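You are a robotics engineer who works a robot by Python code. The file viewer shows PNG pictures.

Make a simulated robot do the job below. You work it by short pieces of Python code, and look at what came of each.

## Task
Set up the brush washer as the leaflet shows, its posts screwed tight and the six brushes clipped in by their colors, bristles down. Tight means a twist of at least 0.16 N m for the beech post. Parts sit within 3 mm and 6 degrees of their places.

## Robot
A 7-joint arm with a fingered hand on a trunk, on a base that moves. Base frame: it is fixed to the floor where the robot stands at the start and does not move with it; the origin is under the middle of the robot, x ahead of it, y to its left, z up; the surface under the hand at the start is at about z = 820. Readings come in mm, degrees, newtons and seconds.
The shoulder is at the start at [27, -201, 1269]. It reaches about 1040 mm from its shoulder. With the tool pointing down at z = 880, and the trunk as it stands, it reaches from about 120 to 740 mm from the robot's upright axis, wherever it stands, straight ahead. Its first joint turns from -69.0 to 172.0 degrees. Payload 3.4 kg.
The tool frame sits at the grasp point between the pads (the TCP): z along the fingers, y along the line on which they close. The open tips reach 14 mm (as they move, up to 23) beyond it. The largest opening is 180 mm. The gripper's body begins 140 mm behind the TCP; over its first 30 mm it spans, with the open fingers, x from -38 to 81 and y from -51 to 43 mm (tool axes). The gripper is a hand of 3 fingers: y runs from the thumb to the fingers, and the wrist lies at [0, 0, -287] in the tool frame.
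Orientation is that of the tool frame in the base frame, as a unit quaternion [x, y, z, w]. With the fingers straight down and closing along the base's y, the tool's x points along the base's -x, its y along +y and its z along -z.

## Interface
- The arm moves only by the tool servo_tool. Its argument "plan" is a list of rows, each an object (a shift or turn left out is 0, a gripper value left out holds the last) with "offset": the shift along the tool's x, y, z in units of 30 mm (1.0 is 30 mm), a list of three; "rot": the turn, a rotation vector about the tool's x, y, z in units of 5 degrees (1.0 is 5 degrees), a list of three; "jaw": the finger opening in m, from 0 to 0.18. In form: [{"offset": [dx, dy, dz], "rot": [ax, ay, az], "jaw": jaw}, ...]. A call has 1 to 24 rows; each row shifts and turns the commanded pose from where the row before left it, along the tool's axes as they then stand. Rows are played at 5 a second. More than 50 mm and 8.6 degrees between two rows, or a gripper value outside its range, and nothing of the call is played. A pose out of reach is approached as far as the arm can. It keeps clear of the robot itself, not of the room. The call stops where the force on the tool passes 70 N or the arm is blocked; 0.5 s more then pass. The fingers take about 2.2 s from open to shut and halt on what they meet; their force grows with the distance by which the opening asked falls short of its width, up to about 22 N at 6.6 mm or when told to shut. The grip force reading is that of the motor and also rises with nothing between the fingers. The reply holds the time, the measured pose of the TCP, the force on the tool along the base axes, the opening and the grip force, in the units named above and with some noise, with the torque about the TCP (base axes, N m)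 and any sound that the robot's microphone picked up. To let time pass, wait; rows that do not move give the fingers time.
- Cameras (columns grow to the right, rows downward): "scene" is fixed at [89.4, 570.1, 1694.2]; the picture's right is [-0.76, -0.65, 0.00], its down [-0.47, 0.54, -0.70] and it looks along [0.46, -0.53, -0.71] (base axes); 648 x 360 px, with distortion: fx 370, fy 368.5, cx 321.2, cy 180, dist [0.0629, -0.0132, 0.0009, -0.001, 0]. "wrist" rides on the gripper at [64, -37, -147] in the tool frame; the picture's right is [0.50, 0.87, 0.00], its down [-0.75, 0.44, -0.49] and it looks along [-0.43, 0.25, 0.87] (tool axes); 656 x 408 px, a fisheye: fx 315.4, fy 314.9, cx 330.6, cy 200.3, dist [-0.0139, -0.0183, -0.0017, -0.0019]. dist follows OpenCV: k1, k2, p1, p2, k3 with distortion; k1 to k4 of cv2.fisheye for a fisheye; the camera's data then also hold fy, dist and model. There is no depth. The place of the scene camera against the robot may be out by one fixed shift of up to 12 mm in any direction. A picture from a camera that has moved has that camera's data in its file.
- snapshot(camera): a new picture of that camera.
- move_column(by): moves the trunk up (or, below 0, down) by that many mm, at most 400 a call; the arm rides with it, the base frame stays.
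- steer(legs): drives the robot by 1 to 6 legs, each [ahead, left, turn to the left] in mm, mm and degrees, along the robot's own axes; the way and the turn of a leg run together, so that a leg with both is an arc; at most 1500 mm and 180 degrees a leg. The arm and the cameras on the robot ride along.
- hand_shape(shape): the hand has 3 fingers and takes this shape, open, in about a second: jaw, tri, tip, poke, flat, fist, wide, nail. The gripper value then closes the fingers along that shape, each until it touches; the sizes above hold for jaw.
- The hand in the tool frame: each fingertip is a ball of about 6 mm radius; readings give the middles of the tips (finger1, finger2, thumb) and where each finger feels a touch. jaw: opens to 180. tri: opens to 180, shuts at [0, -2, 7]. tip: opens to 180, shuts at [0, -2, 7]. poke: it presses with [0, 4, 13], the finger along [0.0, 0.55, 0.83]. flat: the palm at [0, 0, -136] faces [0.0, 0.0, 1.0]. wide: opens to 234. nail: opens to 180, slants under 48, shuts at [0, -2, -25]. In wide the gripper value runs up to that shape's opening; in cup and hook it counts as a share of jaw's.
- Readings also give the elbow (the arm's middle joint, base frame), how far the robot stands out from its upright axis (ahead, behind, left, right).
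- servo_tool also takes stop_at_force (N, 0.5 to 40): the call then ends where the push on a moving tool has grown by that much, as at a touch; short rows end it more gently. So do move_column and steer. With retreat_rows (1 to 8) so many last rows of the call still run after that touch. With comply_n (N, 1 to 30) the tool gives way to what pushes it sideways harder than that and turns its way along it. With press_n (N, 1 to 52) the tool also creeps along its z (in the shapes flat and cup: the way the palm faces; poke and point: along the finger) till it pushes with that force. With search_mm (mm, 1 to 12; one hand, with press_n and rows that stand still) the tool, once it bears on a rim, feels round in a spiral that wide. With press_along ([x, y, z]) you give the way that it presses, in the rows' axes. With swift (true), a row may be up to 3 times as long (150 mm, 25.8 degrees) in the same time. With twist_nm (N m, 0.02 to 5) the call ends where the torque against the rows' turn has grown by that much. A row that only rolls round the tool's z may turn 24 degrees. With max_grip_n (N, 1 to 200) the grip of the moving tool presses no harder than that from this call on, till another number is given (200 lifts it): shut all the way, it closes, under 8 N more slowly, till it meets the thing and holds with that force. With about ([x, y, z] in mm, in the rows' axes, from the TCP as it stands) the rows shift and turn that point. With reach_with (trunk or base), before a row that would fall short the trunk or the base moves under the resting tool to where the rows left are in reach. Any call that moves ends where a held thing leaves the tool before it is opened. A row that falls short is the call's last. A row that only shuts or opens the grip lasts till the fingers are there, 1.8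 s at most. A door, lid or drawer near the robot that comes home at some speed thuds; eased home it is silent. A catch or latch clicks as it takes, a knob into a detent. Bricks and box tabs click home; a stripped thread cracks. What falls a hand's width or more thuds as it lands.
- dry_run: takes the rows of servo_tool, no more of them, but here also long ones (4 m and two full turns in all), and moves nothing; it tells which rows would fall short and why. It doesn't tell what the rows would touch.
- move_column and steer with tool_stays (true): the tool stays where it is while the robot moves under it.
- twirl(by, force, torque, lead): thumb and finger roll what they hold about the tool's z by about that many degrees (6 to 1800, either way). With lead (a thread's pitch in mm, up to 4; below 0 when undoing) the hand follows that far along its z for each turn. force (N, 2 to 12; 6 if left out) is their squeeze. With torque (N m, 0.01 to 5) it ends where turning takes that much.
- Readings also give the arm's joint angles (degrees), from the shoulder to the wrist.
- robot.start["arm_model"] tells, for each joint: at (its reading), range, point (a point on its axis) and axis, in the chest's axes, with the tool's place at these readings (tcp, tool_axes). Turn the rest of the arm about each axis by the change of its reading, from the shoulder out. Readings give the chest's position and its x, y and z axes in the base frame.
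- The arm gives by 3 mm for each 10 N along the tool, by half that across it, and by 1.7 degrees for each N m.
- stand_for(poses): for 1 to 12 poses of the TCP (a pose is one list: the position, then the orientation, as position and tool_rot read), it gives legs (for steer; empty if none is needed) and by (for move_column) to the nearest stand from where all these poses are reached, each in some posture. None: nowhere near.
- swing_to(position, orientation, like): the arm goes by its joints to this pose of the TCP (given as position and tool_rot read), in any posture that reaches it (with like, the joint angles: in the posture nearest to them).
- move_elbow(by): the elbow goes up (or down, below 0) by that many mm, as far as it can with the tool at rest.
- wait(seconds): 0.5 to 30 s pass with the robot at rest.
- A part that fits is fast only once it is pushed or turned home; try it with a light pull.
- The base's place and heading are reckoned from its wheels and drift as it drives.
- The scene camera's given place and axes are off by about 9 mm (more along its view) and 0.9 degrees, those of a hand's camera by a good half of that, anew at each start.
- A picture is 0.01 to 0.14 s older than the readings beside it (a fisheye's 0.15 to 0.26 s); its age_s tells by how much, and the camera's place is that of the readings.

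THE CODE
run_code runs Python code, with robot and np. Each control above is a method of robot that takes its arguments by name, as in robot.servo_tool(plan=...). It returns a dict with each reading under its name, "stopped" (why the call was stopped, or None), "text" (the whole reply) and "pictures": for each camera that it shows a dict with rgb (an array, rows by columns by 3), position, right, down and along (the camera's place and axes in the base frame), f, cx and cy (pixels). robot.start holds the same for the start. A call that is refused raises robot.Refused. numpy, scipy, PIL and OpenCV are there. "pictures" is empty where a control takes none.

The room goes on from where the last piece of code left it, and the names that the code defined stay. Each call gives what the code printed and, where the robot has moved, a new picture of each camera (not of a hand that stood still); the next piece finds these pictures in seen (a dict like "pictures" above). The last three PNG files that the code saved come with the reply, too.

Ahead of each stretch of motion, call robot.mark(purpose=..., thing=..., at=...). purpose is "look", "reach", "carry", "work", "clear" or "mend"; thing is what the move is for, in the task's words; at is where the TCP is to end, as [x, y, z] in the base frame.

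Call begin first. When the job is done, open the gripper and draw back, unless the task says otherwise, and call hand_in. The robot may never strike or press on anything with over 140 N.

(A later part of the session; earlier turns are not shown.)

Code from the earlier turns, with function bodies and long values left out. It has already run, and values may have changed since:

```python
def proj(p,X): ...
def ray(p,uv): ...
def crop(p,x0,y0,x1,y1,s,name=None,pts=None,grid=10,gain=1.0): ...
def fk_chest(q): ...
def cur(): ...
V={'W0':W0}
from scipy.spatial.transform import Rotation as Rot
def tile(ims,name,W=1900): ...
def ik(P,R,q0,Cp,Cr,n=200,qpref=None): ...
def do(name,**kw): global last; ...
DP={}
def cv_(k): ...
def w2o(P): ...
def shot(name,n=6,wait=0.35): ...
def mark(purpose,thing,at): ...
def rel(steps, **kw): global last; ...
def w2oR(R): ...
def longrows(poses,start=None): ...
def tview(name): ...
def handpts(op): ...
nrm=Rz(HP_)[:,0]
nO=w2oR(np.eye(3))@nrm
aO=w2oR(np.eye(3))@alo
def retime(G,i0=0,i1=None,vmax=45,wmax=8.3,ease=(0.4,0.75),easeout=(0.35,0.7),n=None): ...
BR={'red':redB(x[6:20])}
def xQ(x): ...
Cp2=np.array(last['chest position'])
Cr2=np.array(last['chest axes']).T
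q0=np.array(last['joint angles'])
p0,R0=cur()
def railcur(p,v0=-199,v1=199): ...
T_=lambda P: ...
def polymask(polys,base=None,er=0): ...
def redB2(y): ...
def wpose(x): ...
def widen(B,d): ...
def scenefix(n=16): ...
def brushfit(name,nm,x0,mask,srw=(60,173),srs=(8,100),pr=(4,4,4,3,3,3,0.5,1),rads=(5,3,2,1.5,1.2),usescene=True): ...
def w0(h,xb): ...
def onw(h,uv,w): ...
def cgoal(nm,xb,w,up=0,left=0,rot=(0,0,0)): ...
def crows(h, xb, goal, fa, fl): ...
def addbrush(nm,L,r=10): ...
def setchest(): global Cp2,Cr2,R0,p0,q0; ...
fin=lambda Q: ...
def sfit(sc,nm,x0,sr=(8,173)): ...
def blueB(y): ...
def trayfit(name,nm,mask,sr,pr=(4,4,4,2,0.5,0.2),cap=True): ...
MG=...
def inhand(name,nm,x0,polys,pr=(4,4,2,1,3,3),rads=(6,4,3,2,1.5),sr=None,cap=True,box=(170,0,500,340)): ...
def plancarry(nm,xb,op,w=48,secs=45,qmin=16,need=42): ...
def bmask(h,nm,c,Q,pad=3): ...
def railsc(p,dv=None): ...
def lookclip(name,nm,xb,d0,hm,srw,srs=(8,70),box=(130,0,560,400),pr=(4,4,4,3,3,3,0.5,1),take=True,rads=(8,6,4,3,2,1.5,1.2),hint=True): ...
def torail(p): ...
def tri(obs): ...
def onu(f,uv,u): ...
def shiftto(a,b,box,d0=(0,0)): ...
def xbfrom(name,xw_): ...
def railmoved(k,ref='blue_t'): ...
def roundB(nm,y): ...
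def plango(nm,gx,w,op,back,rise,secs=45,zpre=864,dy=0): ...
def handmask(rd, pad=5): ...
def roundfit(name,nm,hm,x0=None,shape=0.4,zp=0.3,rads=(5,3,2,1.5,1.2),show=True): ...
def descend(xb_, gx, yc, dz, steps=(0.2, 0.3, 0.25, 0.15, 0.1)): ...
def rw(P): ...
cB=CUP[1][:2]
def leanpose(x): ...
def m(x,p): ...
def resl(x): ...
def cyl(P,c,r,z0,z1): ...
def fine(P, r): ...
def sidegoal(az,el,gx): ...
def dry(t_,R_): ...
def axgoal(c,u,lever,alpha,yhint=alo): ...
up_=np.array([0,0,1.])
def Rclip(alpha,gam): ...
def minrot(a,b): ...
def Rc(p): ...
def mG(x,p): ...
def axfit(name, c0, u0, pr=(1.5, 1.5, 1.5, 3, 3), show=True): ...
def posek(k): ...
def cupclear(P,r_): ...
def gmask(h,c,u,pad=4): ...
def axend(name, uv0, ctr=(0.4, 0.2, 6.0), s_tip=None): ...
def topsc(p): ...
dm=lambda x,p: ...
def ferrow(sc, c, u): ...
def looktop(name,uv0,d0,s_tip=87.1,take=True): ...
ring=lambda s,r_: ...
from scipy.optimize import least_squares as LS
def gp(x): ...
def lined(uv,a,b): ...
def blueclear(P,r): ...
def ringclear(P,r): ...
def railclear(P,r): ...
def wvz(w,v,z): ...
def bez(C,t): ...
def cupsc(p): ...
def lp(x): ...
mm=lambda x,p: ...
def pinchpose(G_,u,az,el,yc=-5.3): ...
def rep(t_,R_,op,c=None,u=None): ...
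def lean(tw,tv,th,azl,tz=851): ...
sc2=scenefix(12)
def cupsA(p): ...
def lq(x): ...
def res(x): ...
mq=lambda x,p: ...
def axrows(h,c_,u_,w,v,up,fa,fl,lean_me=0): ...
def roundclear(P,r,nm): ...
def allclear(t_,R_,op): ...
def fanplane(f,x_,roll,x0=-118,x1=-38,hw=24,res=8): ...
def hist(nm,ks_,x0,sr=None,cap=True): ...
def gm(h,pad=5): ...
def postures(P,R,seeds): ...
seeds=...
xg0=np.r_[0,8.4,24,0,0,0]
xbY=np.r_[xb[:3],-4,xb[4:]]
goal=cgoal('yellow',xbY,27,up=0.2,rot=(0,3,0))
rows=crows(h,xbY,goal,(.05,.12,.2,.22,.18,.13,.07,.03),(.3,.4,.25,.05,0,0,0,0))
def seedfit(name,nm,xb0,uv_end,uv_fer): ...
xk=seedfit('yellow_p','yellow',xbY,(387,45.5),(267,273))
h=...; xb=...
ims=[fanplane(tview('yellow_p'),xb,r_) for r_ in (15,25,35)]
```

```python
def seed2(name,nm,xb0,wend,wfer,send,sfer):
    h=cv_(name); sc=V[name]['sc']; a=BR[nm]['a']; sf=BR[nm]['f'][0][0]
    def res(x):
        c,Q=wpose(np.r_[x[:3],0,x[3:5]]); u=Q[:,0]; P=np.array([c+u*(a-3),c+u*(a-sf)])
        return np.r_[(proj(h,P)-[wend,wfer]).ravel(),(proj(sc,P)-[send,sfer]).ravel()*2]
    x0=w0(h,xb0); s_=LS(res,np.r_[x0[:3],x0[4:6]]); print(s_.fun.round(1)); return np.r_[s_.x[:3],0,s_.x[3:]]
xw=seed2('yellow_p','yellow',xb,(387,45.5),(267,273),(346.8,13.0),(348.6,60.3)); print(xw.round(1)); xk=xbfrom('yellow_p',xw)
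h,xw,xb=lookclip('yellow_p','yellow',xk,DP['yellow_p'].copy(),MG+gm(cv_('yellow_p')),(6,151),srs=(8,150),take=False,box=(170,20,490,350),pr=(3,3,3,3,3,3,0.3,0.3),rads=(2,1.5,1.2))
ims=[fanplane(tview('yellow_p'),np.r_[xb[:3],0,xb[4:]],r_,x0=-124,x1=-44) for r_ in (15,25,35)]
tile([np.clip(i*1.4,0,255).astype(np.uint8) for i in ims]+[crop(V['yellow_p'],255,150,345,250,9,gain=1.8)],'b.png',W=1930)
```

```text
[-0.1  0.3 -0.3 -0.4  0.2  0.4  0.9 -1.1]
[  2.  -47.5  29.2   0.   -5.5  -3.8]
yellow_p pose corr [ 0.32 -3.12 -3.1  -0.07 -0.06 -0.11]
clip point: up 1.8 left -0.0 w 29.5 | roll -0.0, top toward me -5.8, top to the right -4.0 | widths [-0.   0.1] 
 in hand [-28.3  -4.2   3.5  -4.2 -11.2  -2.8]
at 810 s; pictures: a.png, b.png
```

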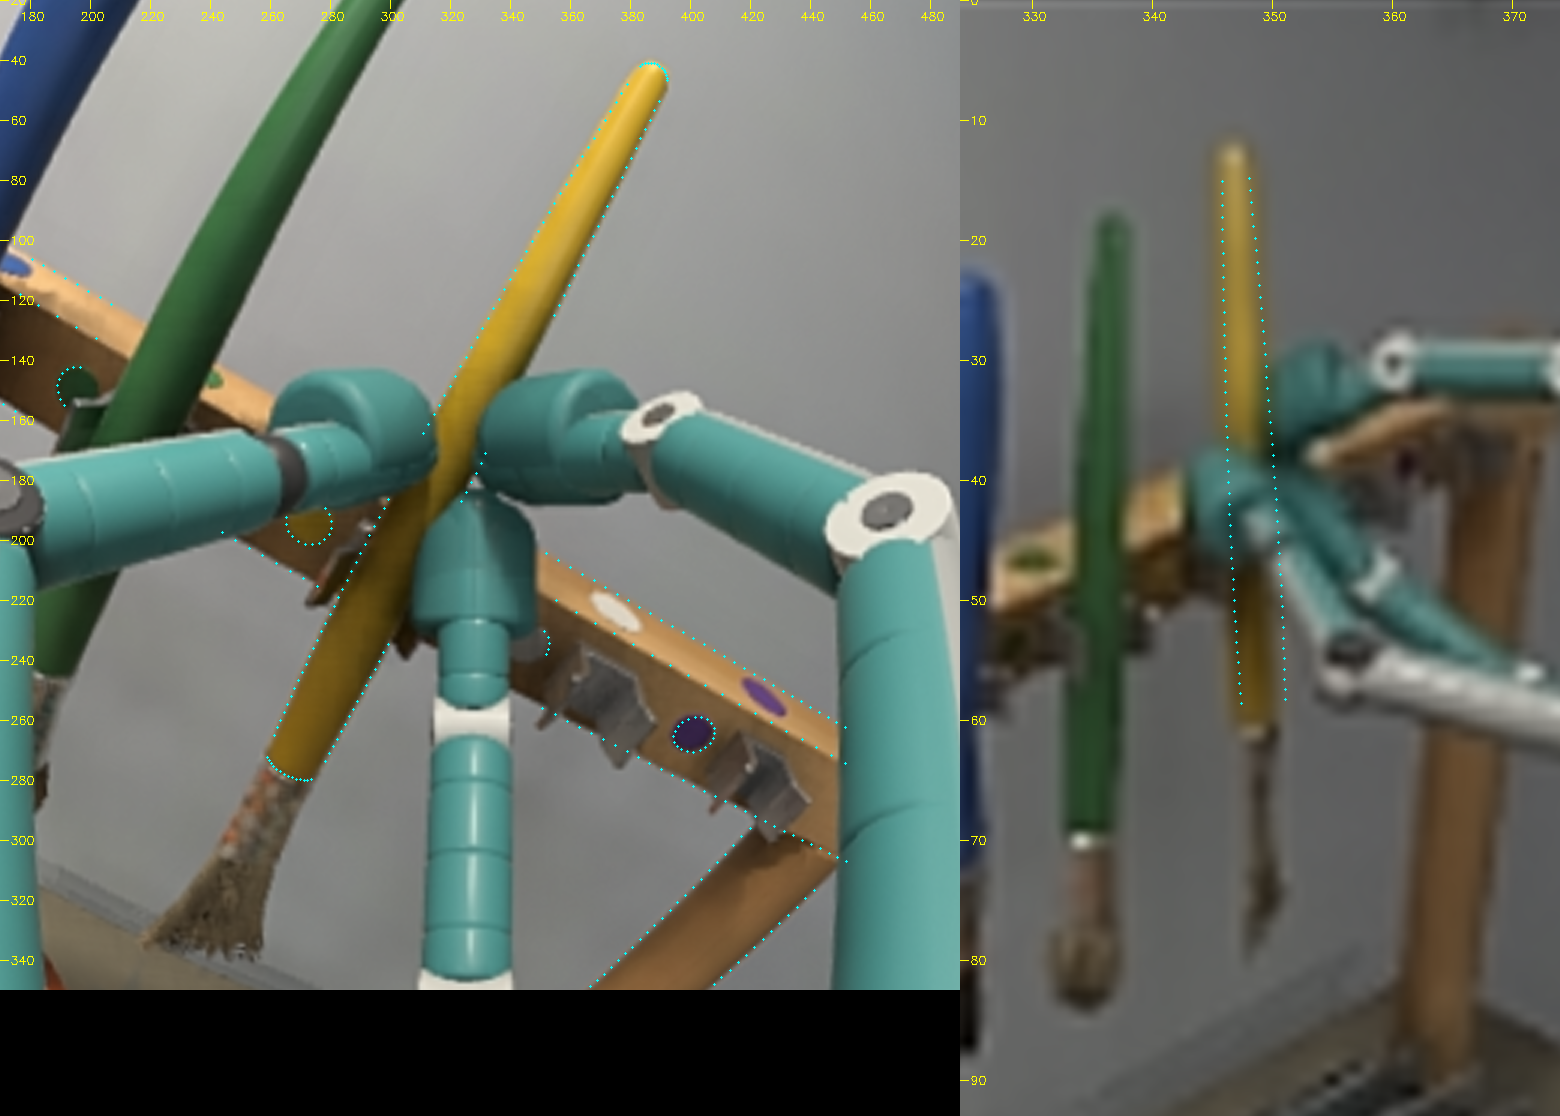

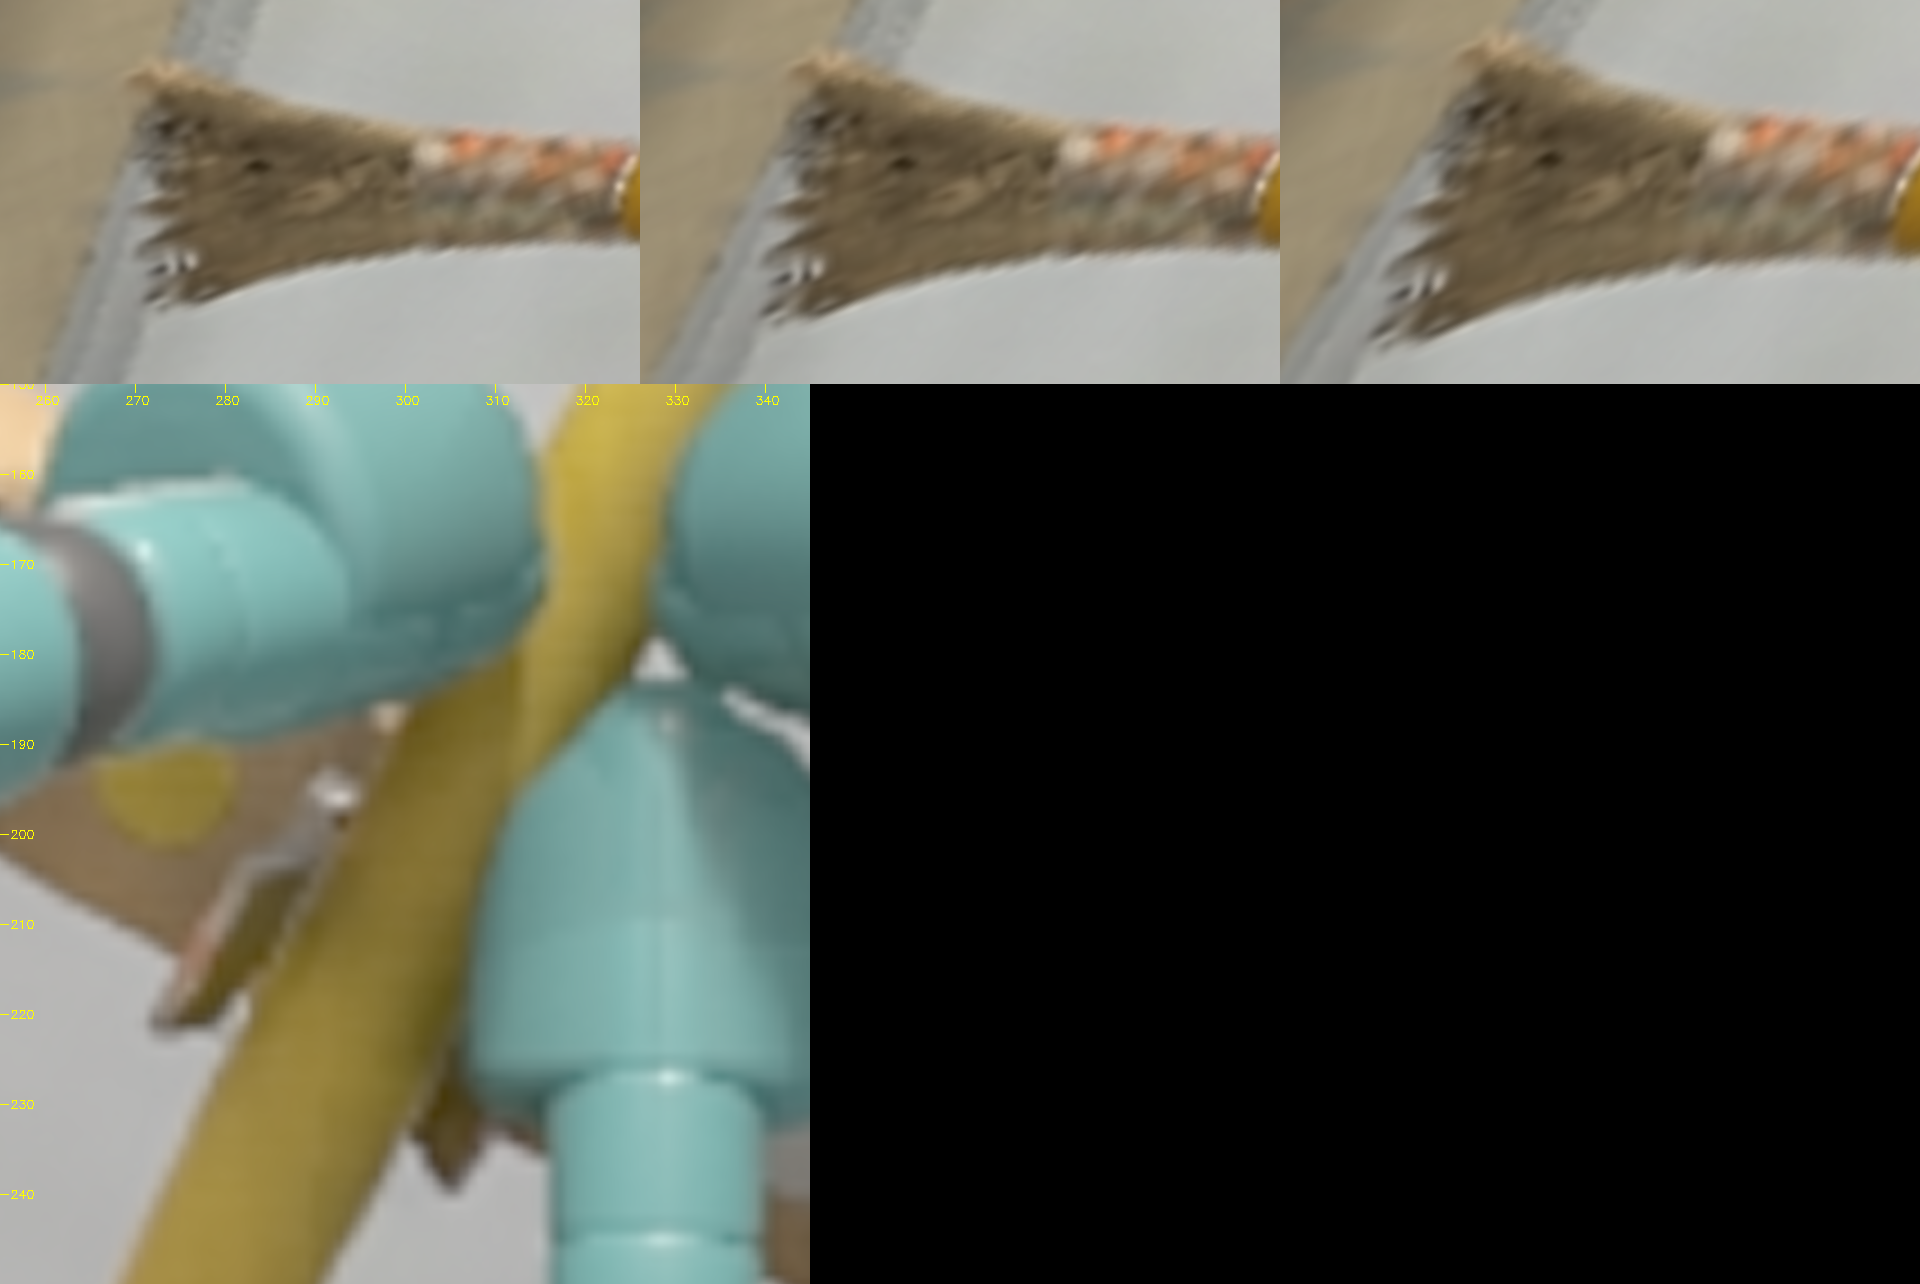

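```python
mark('mend','yellow brush',cur()[0]-aO*2.2-nO*3)
rel([tuple(-aO*0.9-nO*1.0),tuple(-aO*0.8-nO*1.2),tuple(-aO*0.5-nO*0.8),(0,0,0),(0,0,0),(0,0,0)]); shot('yellow_q',10,wait=0.4); V['yellow_q']['sc']=scenefix(); DP['yellow_q']=DP['yellow_p'].copy()
tile([crop(V['yellow_q'],190,20,430,350,3.6,grid=20,gain=1.3),crop(V['yellow_q']['sc'],328,5,370,88,14,grid=5,gain=1.3)],'a.png')
```

```text
t 811.3 stopped: None | pos [758.4, -384.5, 1130.5] z [ 0.996 -0.015  0.092] y [-0.016 -1.     0.018] F [-0.8, -0.2, 0.1] T [-0.03, -0.03, 0.02] open 16.6 gf 6.2
   q [12.5, 73.7, -18.3, 87.8, -109.1, -12.4, -88.2] tips [[7.2, 4.5, 5.6], [-5.5, 5.6, 4.9], [0.1, -13.4, 5.5]]
    {'mean force': [-0.23, -0.4, -0.08], 'touch': [[7.9, 0.2, 11.4], [-6.8, 0.0, 6.9], [0.1, -8.2, 6.9]], "joints allow a turn about the tool's z of": [260.0, -130.0]}
scene shift [ 0.59 -1.13]
at 811 s; pictures: scene, wrist, a.png
```

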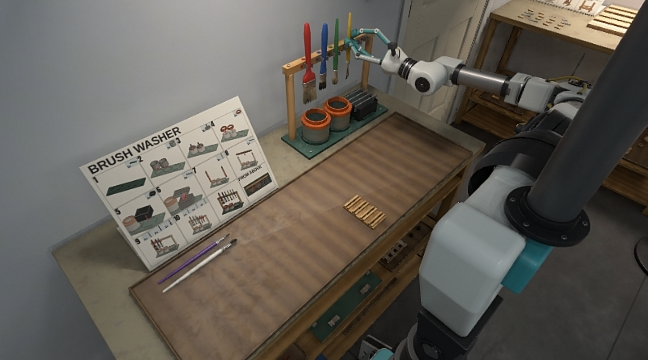

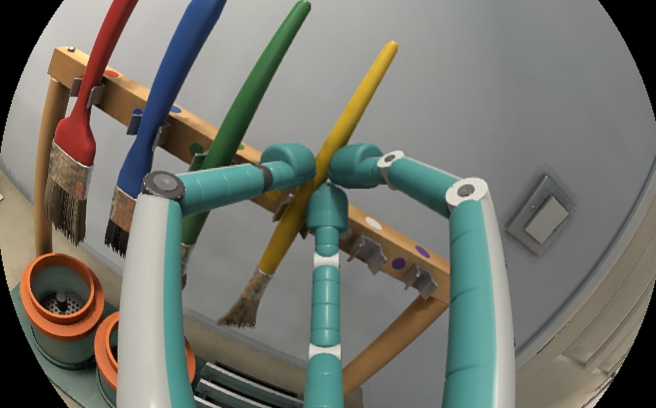

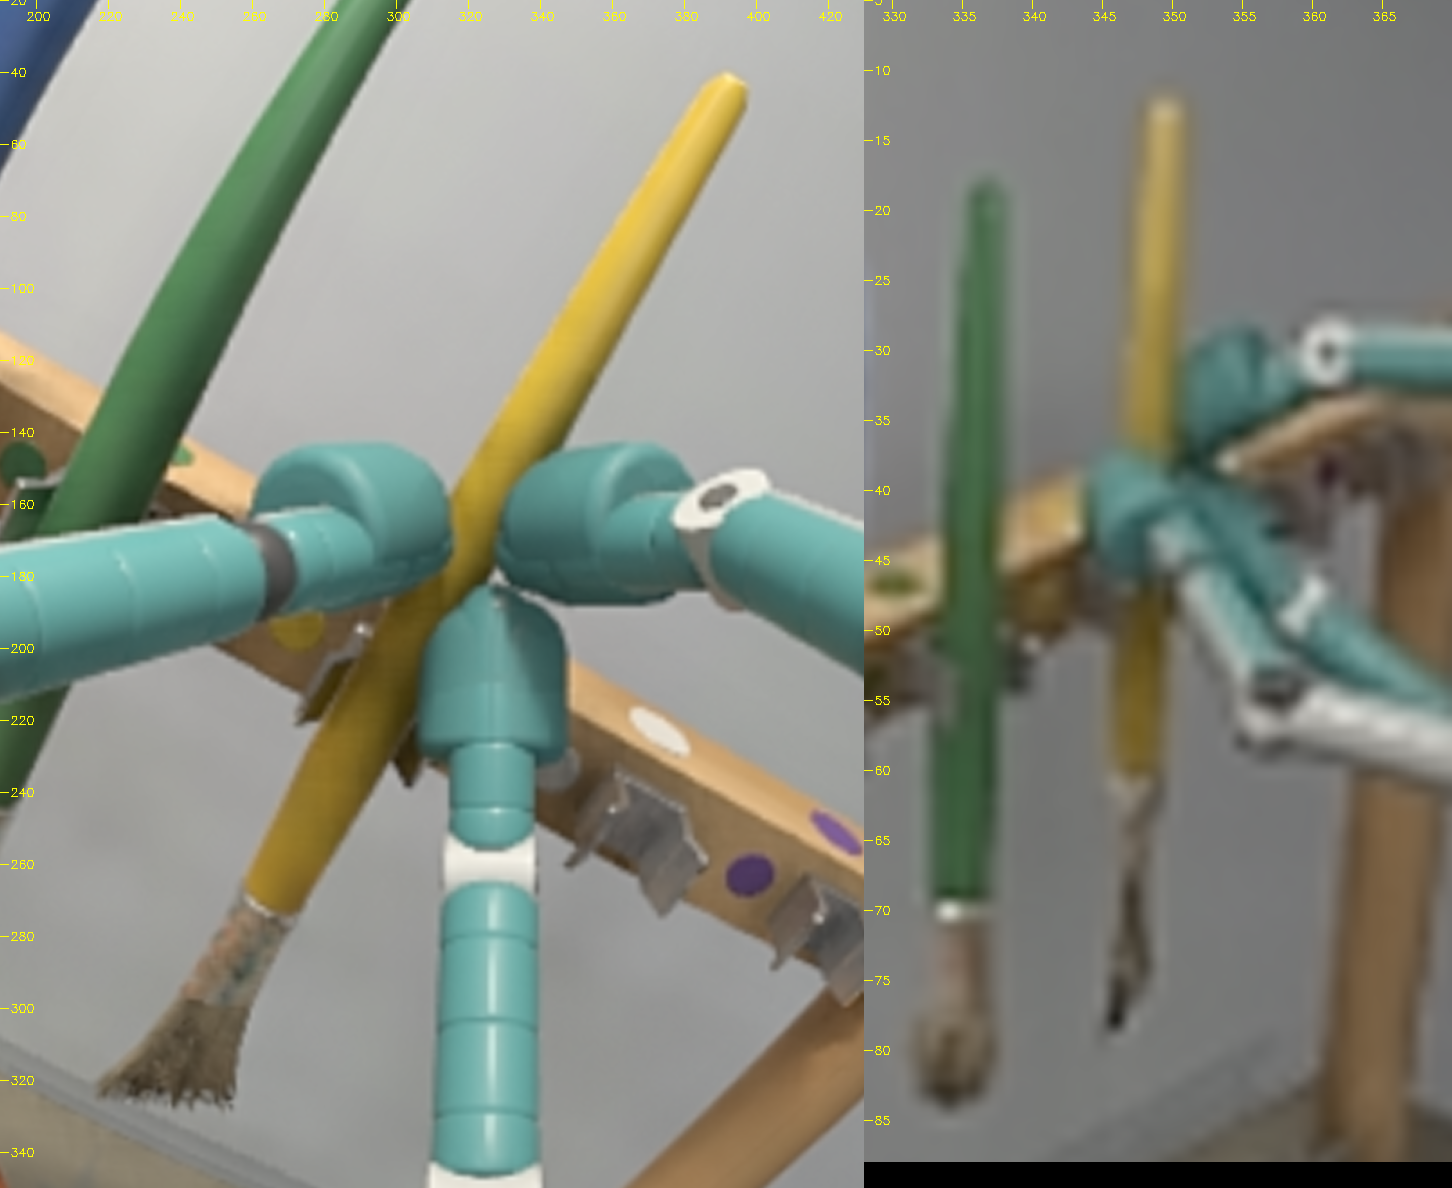

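```python
xw=seed2('yellow_q','yellow',xb,(392,45.5),(264,268),(349.5,12.7),(347.3,59.8)); xk=xbfrom('yellow_q',xw)
h,xw,xb=lookclip('yellow_q','yellow',xk,DP['yellow_p'].copy(),MG+gm(cv_('yellow_q')),(6,151),srs=(8,150),take=False,box=(170,20,490,350),pr=(3,3,3,3,3,3,0.3,0.3),rads=(2,1.5,1.2))
ims=[fanplane(tview('yellow_q'),np.r_[xb[:3],0,xb[4:]],r_) for r_ in (12,18,24)]
tile([np.clip(i*1.4,0,255).astype(np.uint8) for i in ims],'a.png',W=1930)
print('pinch z',xb[2]-xb[0]*np.tan(np.radians(-xb[4])))
```

```text
[ 0.1  0.3 -0.1 -1.1 -0.4  1.3  2.1 -0.1]
yellow_q pose corr [-0.17 -2.09 -1.92 -0.11  0.02 -0.23]
clip point: up 3.0 left 0.5 w 29.3 | roll -0.1, top toward me -1.8, top to the right -2.5 | widths [-0.   0.3] 
 in hand [-28.4  -4.9   6.4  -4.3  -7.3  -1.5]
pinch z 10.017476555060025
at 811 s; pictures: a.png
```

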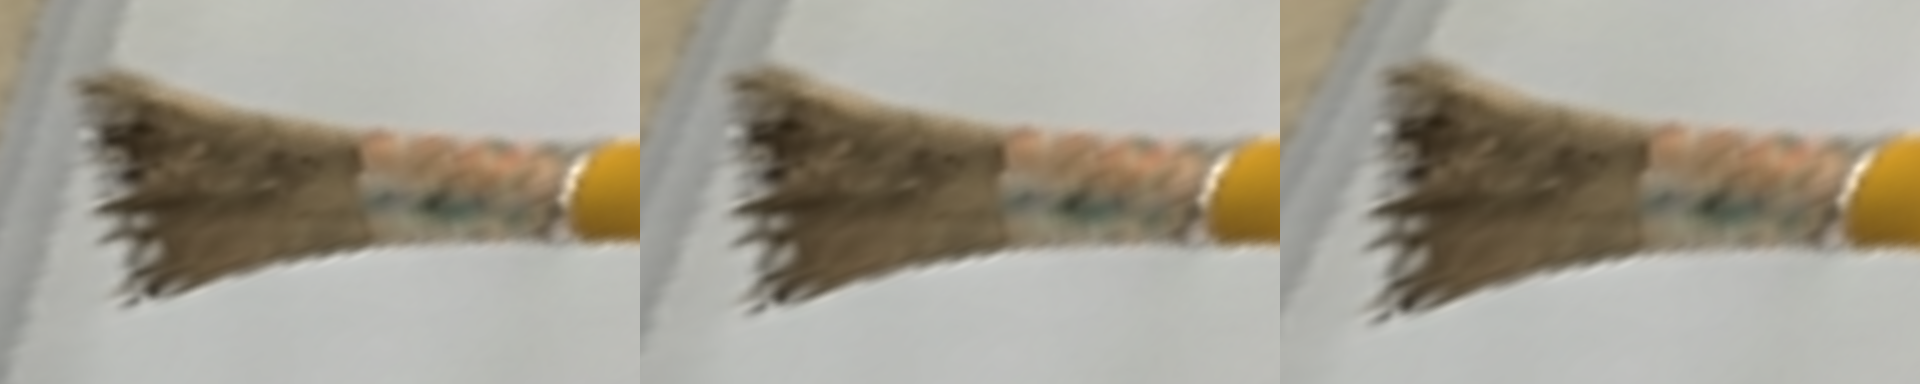

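```python
xbY=np.r_[xb[:3],21,xb[4:]]; t0_,R0_=h['T']; Qh=xQ(np.r_[0,0,0,0,xbY[4:]]); uh=Qh[:,0]; tipH=xbY[:3]-uh*108.5; print('tip',rw(t0_+R0_@tipH),'knob',rw(np.r_[cB,897]))
fanH=np.array([xbY[:3]-uh*s_+(Qh@Rot.from_rotvec([np.radians(21),0,0]).as_matrix())[:,1]*y_ for s_,hw in ((108,16),(100,14),(88,10),(73,7)) for y_ in np.linspace(-hw,hw,5)])
ug=up_-nrm*np.tan(np.radians(2)); ug/=np.linalg.norm(ug); R1=minrot(R0_@uh,ug)@R0_; rv=Rot.from_matrix(R1@R0_.T).as_rotvec(); print(R1[:,2].round(2))
tp0=t0_+R0_@tipH; C=[tp0,tp0-nrm*45+[0,0,0],wvz(82,-25,985),wvz(64,9,975),wvz(61,7.9,945),wvz(61,7.9,895)]
ts=np.linspace(0,1,200); f_=np.clip((ts-0.15)/0.55,0,1); f_=f_*f_*(3-2*f_); RR=np.array([Rot.from_rotvec(rv*f).as_matrix()@R0_ for f in f_])
G=(np.array([bez(C,t)-R_@tipH for t,R_ in zip(ts,RR)]),RR); ps=retime(G,vmax=19,wmax=3,ease=(0.25,0.6,0.85),easeout=(0.3,0.6,0.85)); print(len(ps))
for t_,R_ in ps:
    F_=t_+fanH@R_.T; B=t_+(xbY[:3]+np.outer(np.arange(-70,112,4.),uh))@R_.T
    print(rw(t_+R_@tipH),allclear(t_,R_,14),'brush: green %.0f rail %.0f'%(roundclear(np.vstack([F_,B]),6,'green').min(),railclear(B,6.3).min()),'fan',np.round(cupclear(F_,1.5),1),'ring %.0f'%ringclear(F_,1.5).min())
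rows=longrows(ps,h['T']); print(robot.dry_run(plan=rows)['text'][:40])
```

```text
tip [ 32.6 -52.7 991.4] knob [ 44.9   7.9 897. ]
[ 0.99 -0.03  0.16]
11
[ 37.1 -52.5 991.4] {'blue': np.float64(66.9), 'rail': np.float64(-5.7), 'green': np.float64(23.3)} brush: green 34 rail -7 fan [100.8  97.5  68.4] ring 69
[ 47.7 -51.1 991. ] {'blue': np.float64(69.2), 'rail': np.float64(0.2), 'green': np.float64(26.9)} brush: green 38 rail 4 fan [100.3  97.5  68. ] ring 68
[ 61.3 -44.9 989.3] {'blue': np.float64(69.9), 'rail': np.float64(12.4), 'green': np.float64(30.9)} brush: green 43 rail 18 fan [98.5 97.5 66.4] ring 67
[ 70.2 -30.5 984.2] {'blue': np.float64(64.7), 'rail': np.float64(22.7), 'green': np.float64(33.4)} brush: green 42 rail 29 fan [92.  97.5 61.3] ring 61
[ 70.3 -13.9 974.4] {'blue': np.float64(57.0), 'rail': np.float64(26.8), 'green': np.float64(33.5)} brush: green 35 rail 32 fan [80.4 97.5 51.7] ring 52
[ 66.8  -1.7 960.3] {'blue': np.float64(49.8), 'rail': np.float64(28.1), 'green': np.float64(32.1)} brush: green 28 rail 31 fan [64.7 97.5 38.2] ring 38
[ 63.6   4.7 943.9] {'blue': np.float64(42.6), 'rail': np.float64(28.0), 'green': np.float64(28.9)} brush: green 24 rail 28 fan [47.5 97.5 22.4] ring 22
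[ 61.8   7.3 926.3] {'blue': np.float64(37.5), 'rail': np.float64(27.2), 'green': np.float64(26.5)} brush: green 23 rail 27 fan [29.8 97.5  8.2] ring 8
[ 61.2   7.8 911.1] {'blue': np.float64(35.8), 'rail': np.float64(32.8), 'green': np.float64(25.8)} brush: green 23 rail 27 fan [15.4 97.5  7. ] ring 7
[ 61.    7.9 900.4] {'blue': np.float64(35.7), 'rail': np.float64(39.5), 'green': np.float64(21.7)} brush: green 23 rail 27 fan [ 7.5 14.9  7.7] ring 7
[ 61.    7.9 895. ] {'blue': np.float64(35.7), 'rail': np.float64(43.3), 'green': np.float64(21.7)} brush: green 24 rail 27 fan [ 6.6 14.9  8.6] ring 7
every row is in reach
fingertips at the
at 811 s; pictures: scene, wrist
```

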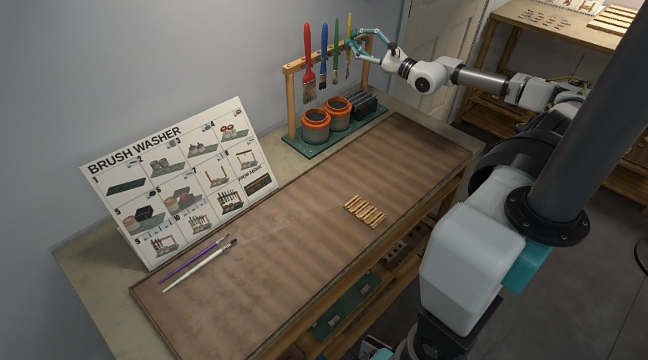

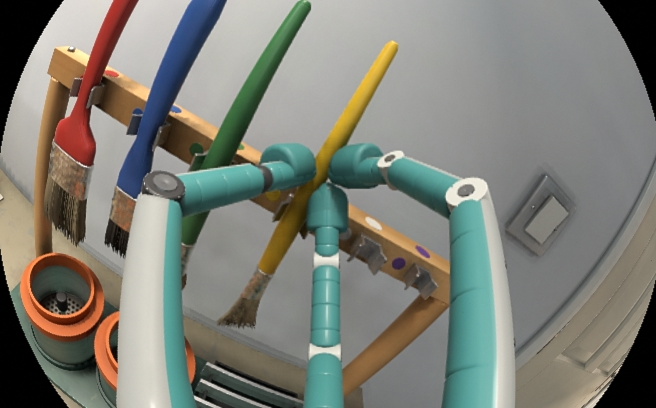

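```python
C=[tp0,tp0-nrm*45+[0,0,0],wvz(82,-25,985),wvz(61,9,975),wvz(56.5,7.4,948),wvz(56.5,7.4,904)]
G=(np.array([bez(C,t)-R_@tipH for t,R_ in zip(ts,RR)]),RR); ps=retime(G,vmax=19,wmax=3,ease=(0.25,0.6,0.85),easeout=(0.3,0.6,0.85))
mark('mend','yellow brush',w2o(ps[-1][0])); do('servo_tool',plan=longrows(ps,h['T']),max_grip_n=4); shot('yellow_r',10,wait=0.3); V['yellow_r']['sc']=scenefix(); DP['yellow_r']=DP['yellow_q'].copy()
tile([crop(V['yellow_r'],150,20,430,400,3.2,grid=20,gain=1.3),crop(V['yellow_r']['sc'],318,50,372,125,16,grid=5,gain=1.3)],'a.png')
```

```text
t 814.8 stopped: None | pos [730.1, -328.5, 1042.0] z [ 0.987 -0.02   0.16 ] y [-0.016 -1.    -0.025] F [-0.4, -0.4, -0.1] T [0.02, -0.01, 0.0] open 14.6 gf 3.6
   q [3.3, 63.6, -18.4, 89.1, -107.2, -24.5, -98.7] tips [[6.2, 5.2, 4.8], [-5.5, 5.6, 4.9], [0.1, -13.4, 5.5]]
    {'touch': [[5.8, 2.4, 10.3], [-6.5, 0.5, 8.7], [-0.4, -8.9, 7.5]], "joints allow a turn about the tool's z of": [270.0, -110.0]}
scene shift [ 0.5  -1.52]
at 815 s; pictures: scene, wrist, a.png
```

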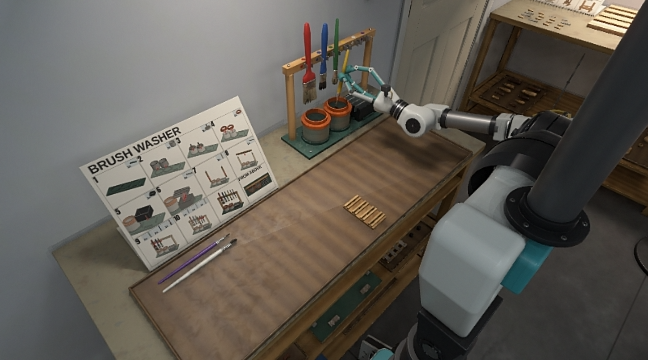

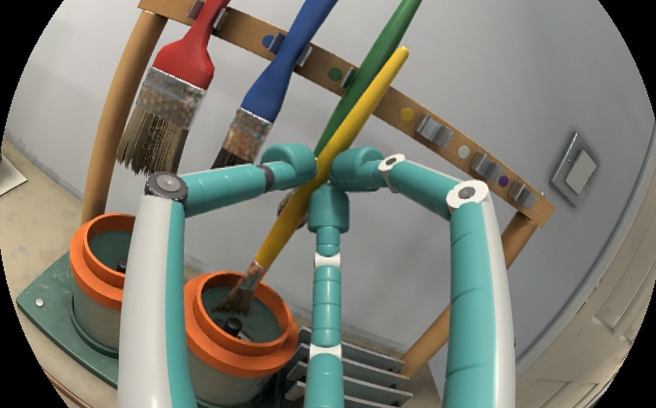

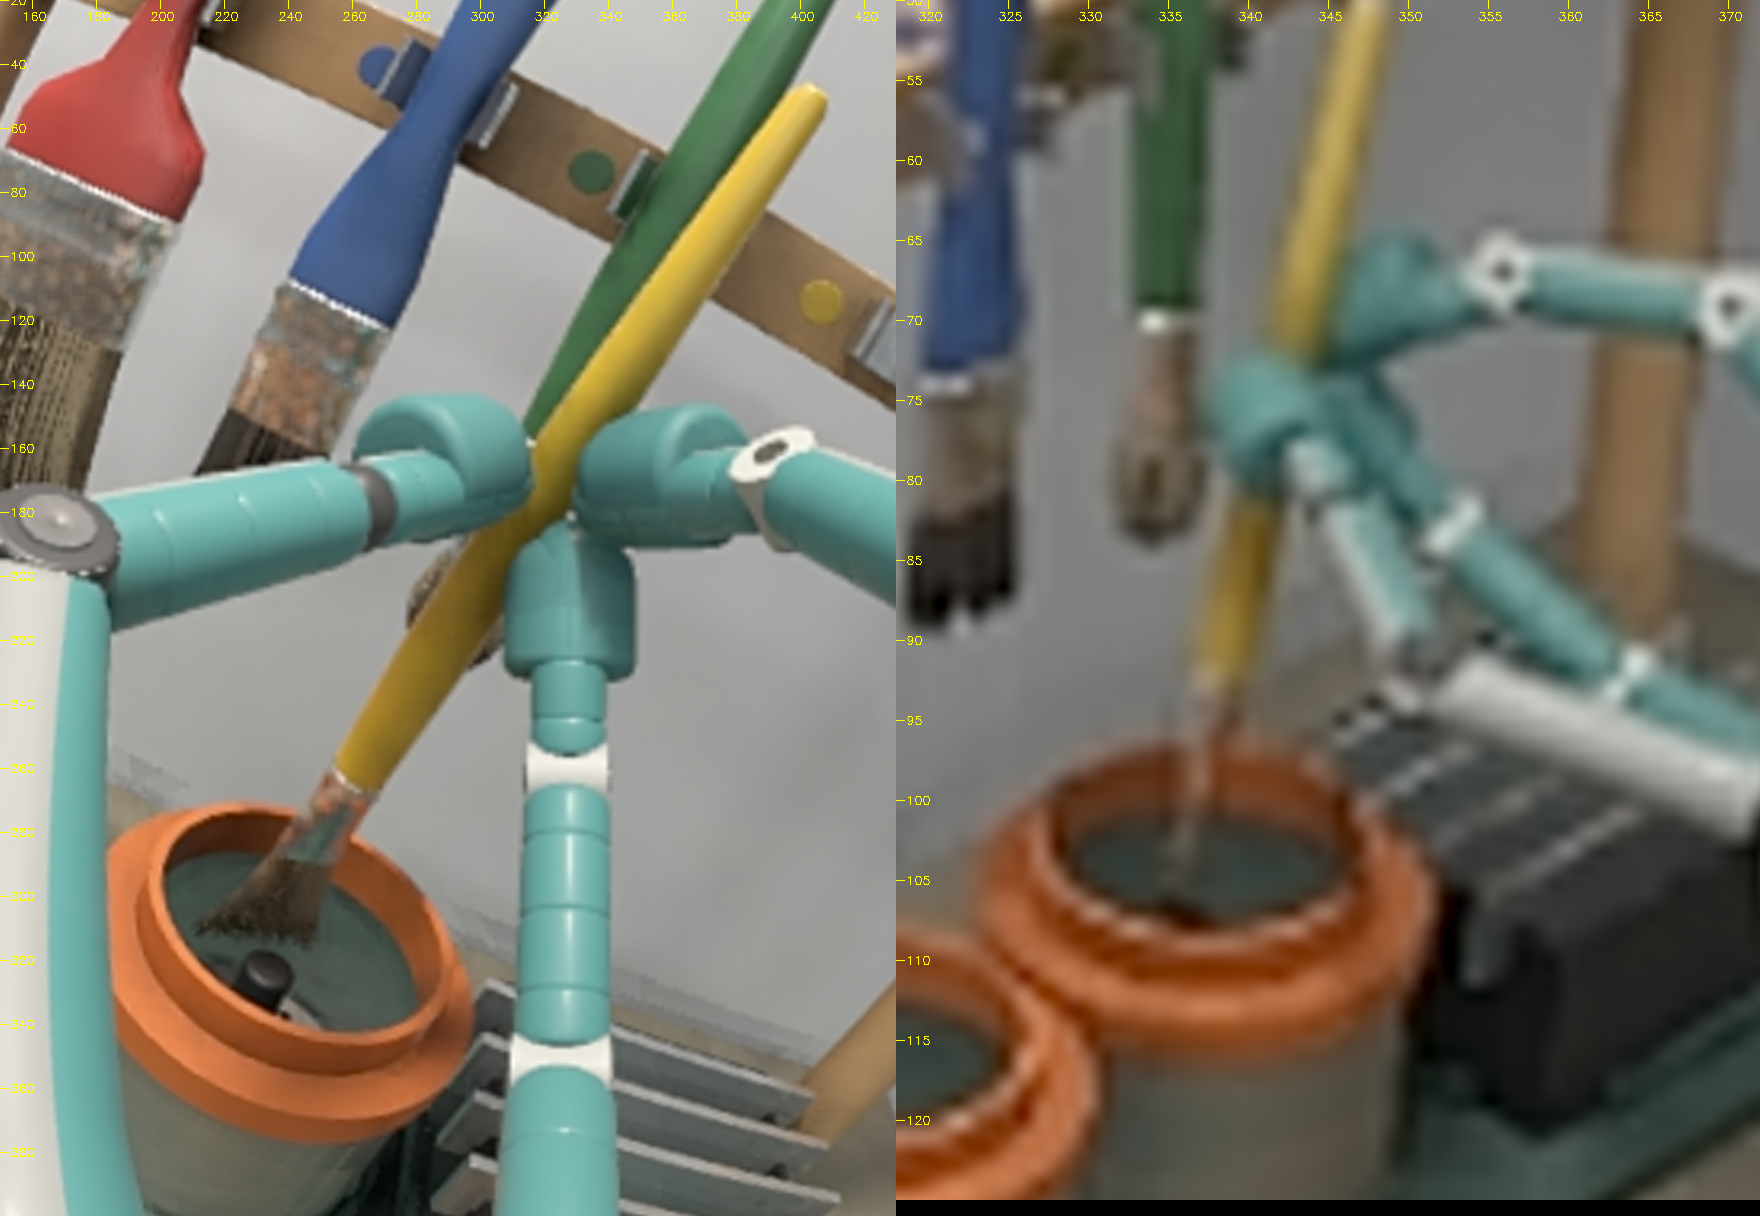

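```python
xw=seed2('yellow_r','yellow',xb,(403,50.5),(261,262),(347.7,49.3),(338.2,92.0)); xk=xbfrom('yellow_r',xw)
h,xw,xb=lookclip('yellow_r','yellow',xk,DP['yellow_q'].copy(),MG+gm(cv_('yellow_r')),(6,151),srs=(8,150),take=False,box=(150,20,570,380),pr=(3,3,3,3,3,3,0.3,0.3),rads=(4,3,2,1.5,1.2))
c,Q=wpose(xw); print('tip',rw(c-Q[:,0]*108.5),'pinch z',xb[2]-xb[0]*np.tan(np.radians(-xb[4])))
ims=[fanplane(tview('yellow_r'),np.r_[xb[:3],0,xb[4:]],r_) for r_ in (18,26,34)]
tile([np.clip(i*1.6,0,255).astype(np.uint8) for i in ims],'b.png',W=1930)
```

```text
[ 0.1  0.4 -0.2 -1.2 -0.9  1.6  2.6 -0.5]
yellow_r pose corr [-0.03 -2.22 -2.14 -0.18 -0.17 -0.25]
clip point: up -84.6 left 57.2 w 56.7 | roll -0.0, top toward me 5.7, top to the right 4.0 | widths [-0.1 -0. ] 
 in hand [-29.5  -5.5  10.2  -4.5  -3.5   2.2]
tip [ 45.9  16.8 904.4] pinch z 11.986539623178073
at 815 s; pictures: a.png, b.png
```

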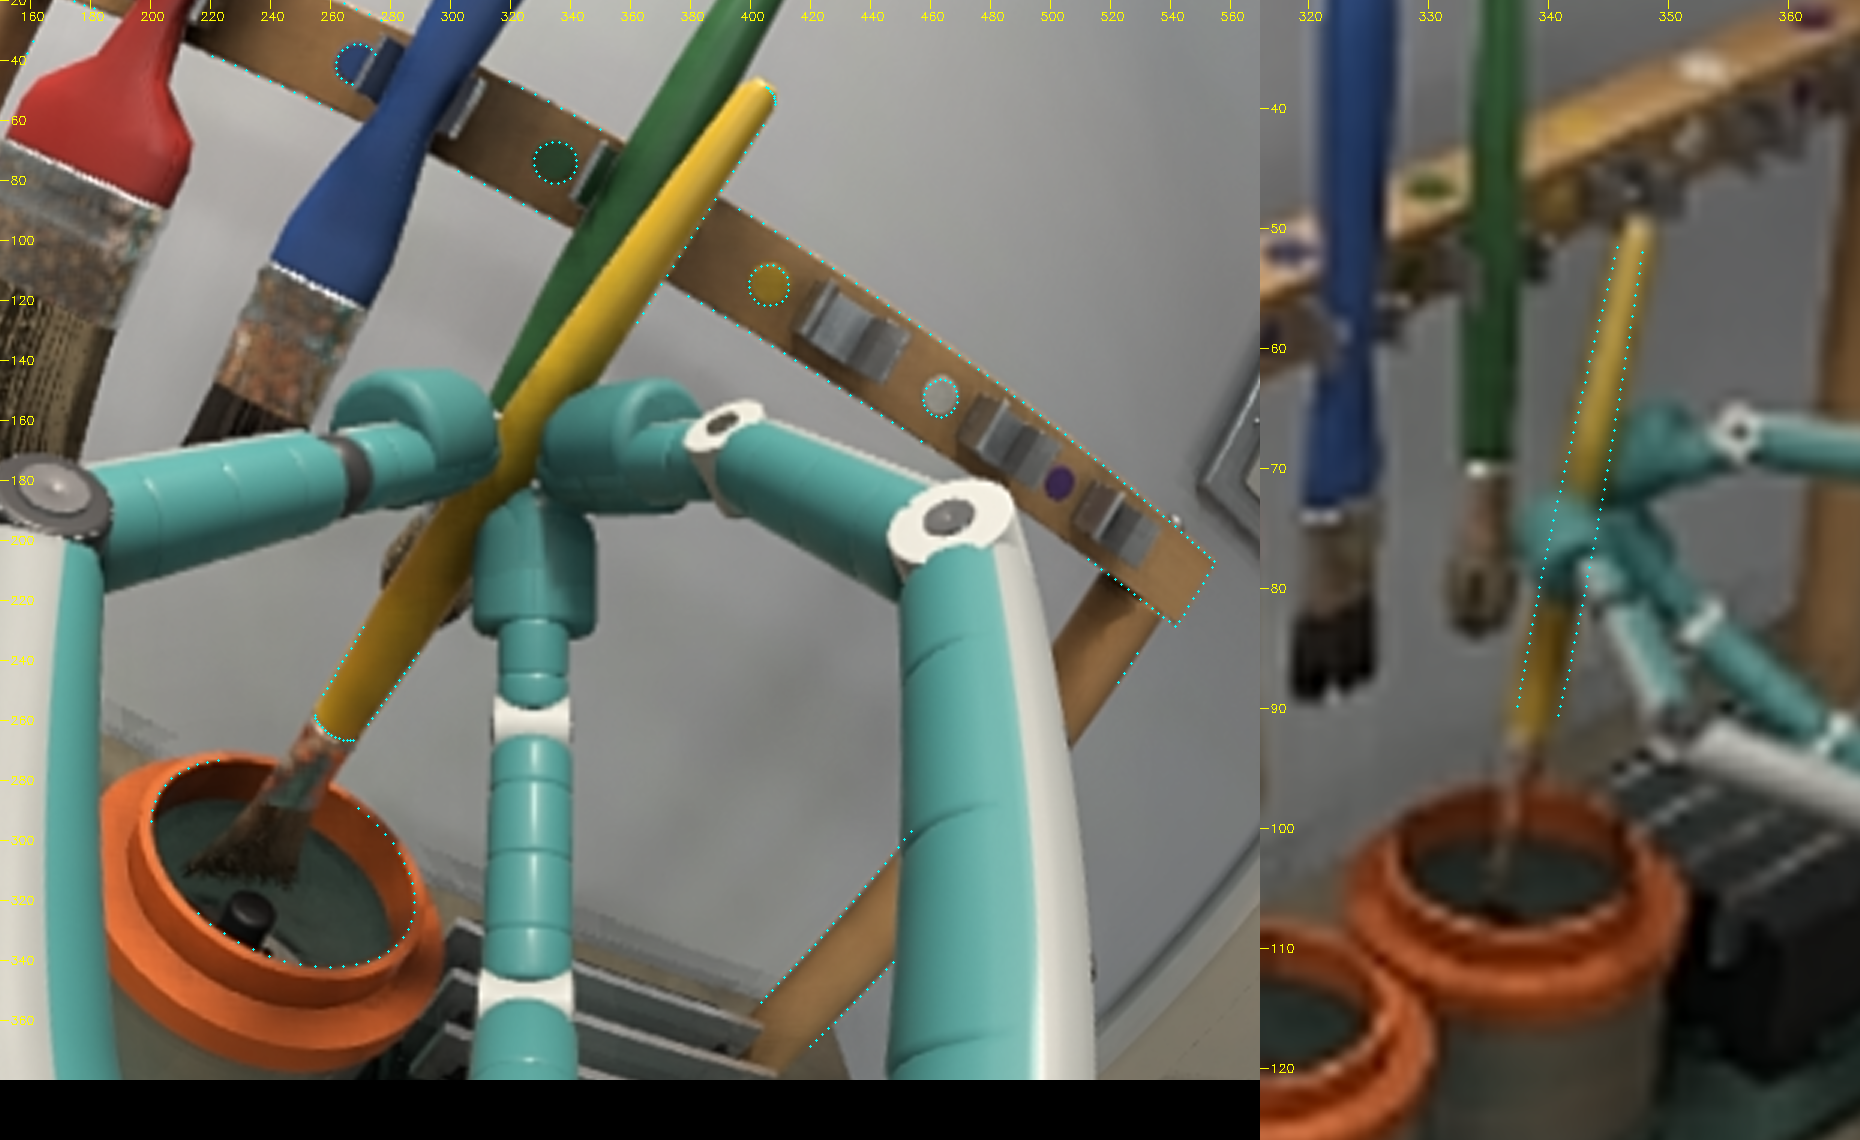

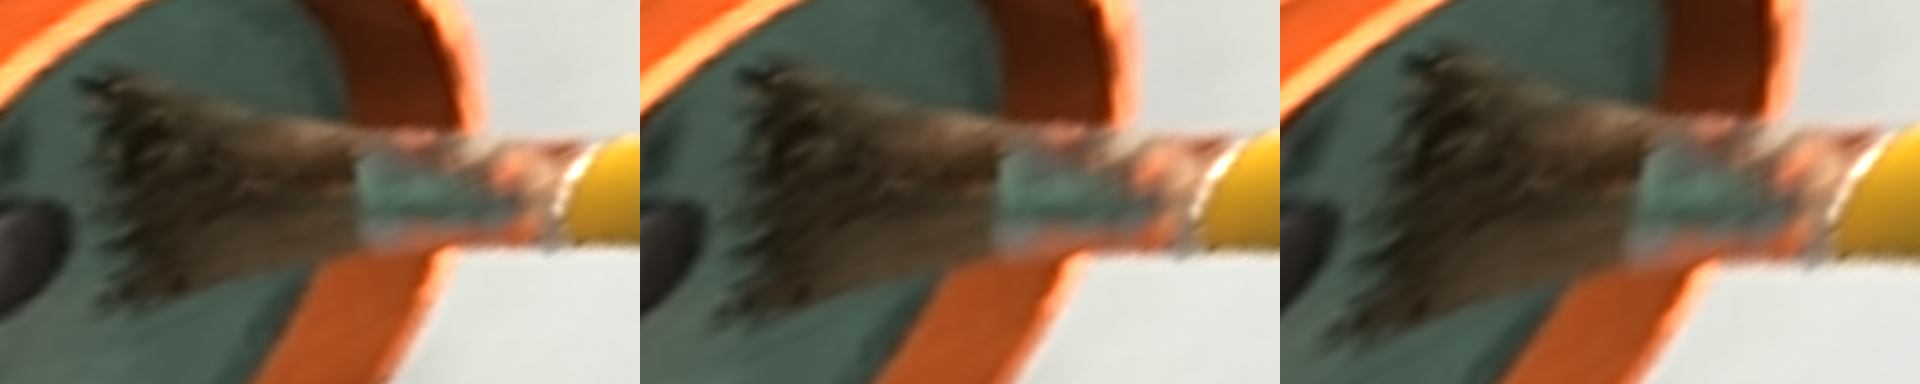

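```python
t0_,R0_=h['T']; xbY=np.r_[xb[:3],22,xb[4:]]; Qh=R0_.T@Q; uh=Qh[:,0]; tipH=xbY[:3]-uh*108.5
yf=Rot.from_rotvec(uh*np.radians(26.5)).as_matrix()@Qh[:,1]
fanH=np.array([xbY[:3]-uh*s_+yf*y_ for s_,hw in ((108,16),(100,14),(88,10),(73,7),(60,5)) for y_ in np.linspace(-hw,hw,7)])
c1,u1=lean(56.2,7.9,14,0,853); R1=minrot(R0_@uh,u1)@R0_; rv=Rot.from_matrix(R1@R0_.T).as_rotvec(); tp0=t0_+R0_@tipH; print(R1[:,2].round(2),'wrist z',(c1-u1*110-R1@tipH-R1[:,2]*287)[2].round())
ps=[]
for w_,v_,z_,f in ((49,14.5,904.4,.06),(55,10.5,903,.18),(59.5,8.2,898,.34),(61,7.9,889,.52),(60.5,7.9,877,.7),(58.8,7.9,866,.86),(57.2,7.9,858,.96),(56.4,7.9,854,1),(56.2,7.9,852.3,1)):
    R_=Rot.from_rotvec(rv*f).as_matrix()@R0_; t_=wvz(w_,v_,z_)-R_@tipH; ps.append((t_,R_)); F_=t_+fanH@R_.T; B=t_+(xbY[:3]+np.outer(np.arange(-60,112,2.),uh))@R_.T; H=handpts(14)
    print(rw(t_),'green %.0f'%allclear(t_,R_,14)['green'],'hand ring %.0f'%ringclear(t_+H[:,:3]@R_.T,H[:,3]).min(),'fan',np.round(cupclear(F_,1.5),1),'handle',np.round(cupclear(B,6),1))
rows=longrows(ps,h['T']); print(robot.dry_run(plan=rows)['text'][:40])
r_=ray(sc2,[(365,212)])[0]; print('rack',(sc2['position']+r_*(835-sc2['position'][2])/r_[2]).round(),'wrist',(ps[-1][0]-R1[:,2]*287).round())
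```

```text
[ 0.95 -0.02  0.3 ] wrist z 898.0
[  75.3    0.3 1039.3] green 26 hand ring 64 fan [ 6.3 28.9 10.5] handle [49.6 93.  34.3]
[  83.7   -2.5 1037.5] green 35 hand ring 68 fan [ 5.2 17.9 10.1] handle [48.9 93.  29.4]
[  91.3   -3.3 1031.9] green 38 hand ring 67 fan [ 5.3 15.8  8.9] handle [45.3 93.  22.1]
[  96.3   -1.8 1022.2] green 42 hand ring 61 fan [ 6.6 14.8  8.6] handle [37.6 93.  12.9]
[  99.3   -0.1 1009.3] green 44 hand ring 52 fan [ 6.2 15.2  7. ] handle [27.3 93.   4.9]
[100.7   1.5 997.5] green 45 hand ring 43 fan [ 4.6 16.6  7.1] handle [18.4 93.   3. ]
[101.    2.4 988.9] green 46 hand ring 35 fan [ 3.2 15.8  8. ] handle [13.  93.   1.8]
[100.9   2.8 984.7] green 47 hand ring 31 fan [ 2.5 16.3  9.1] handle [11.2 13.4  1.3]
[100.7   2.8 983. ] green 47 hand ring 29 fan [ 2.3 16.5  9.9] handle [10.6 13.6  1. ]
every row is in reach
fingertips at the 
rack [423. -48. 835.] wrist [ 428. -322.  897.]
at 815 s; pictures: scene, wrist
```

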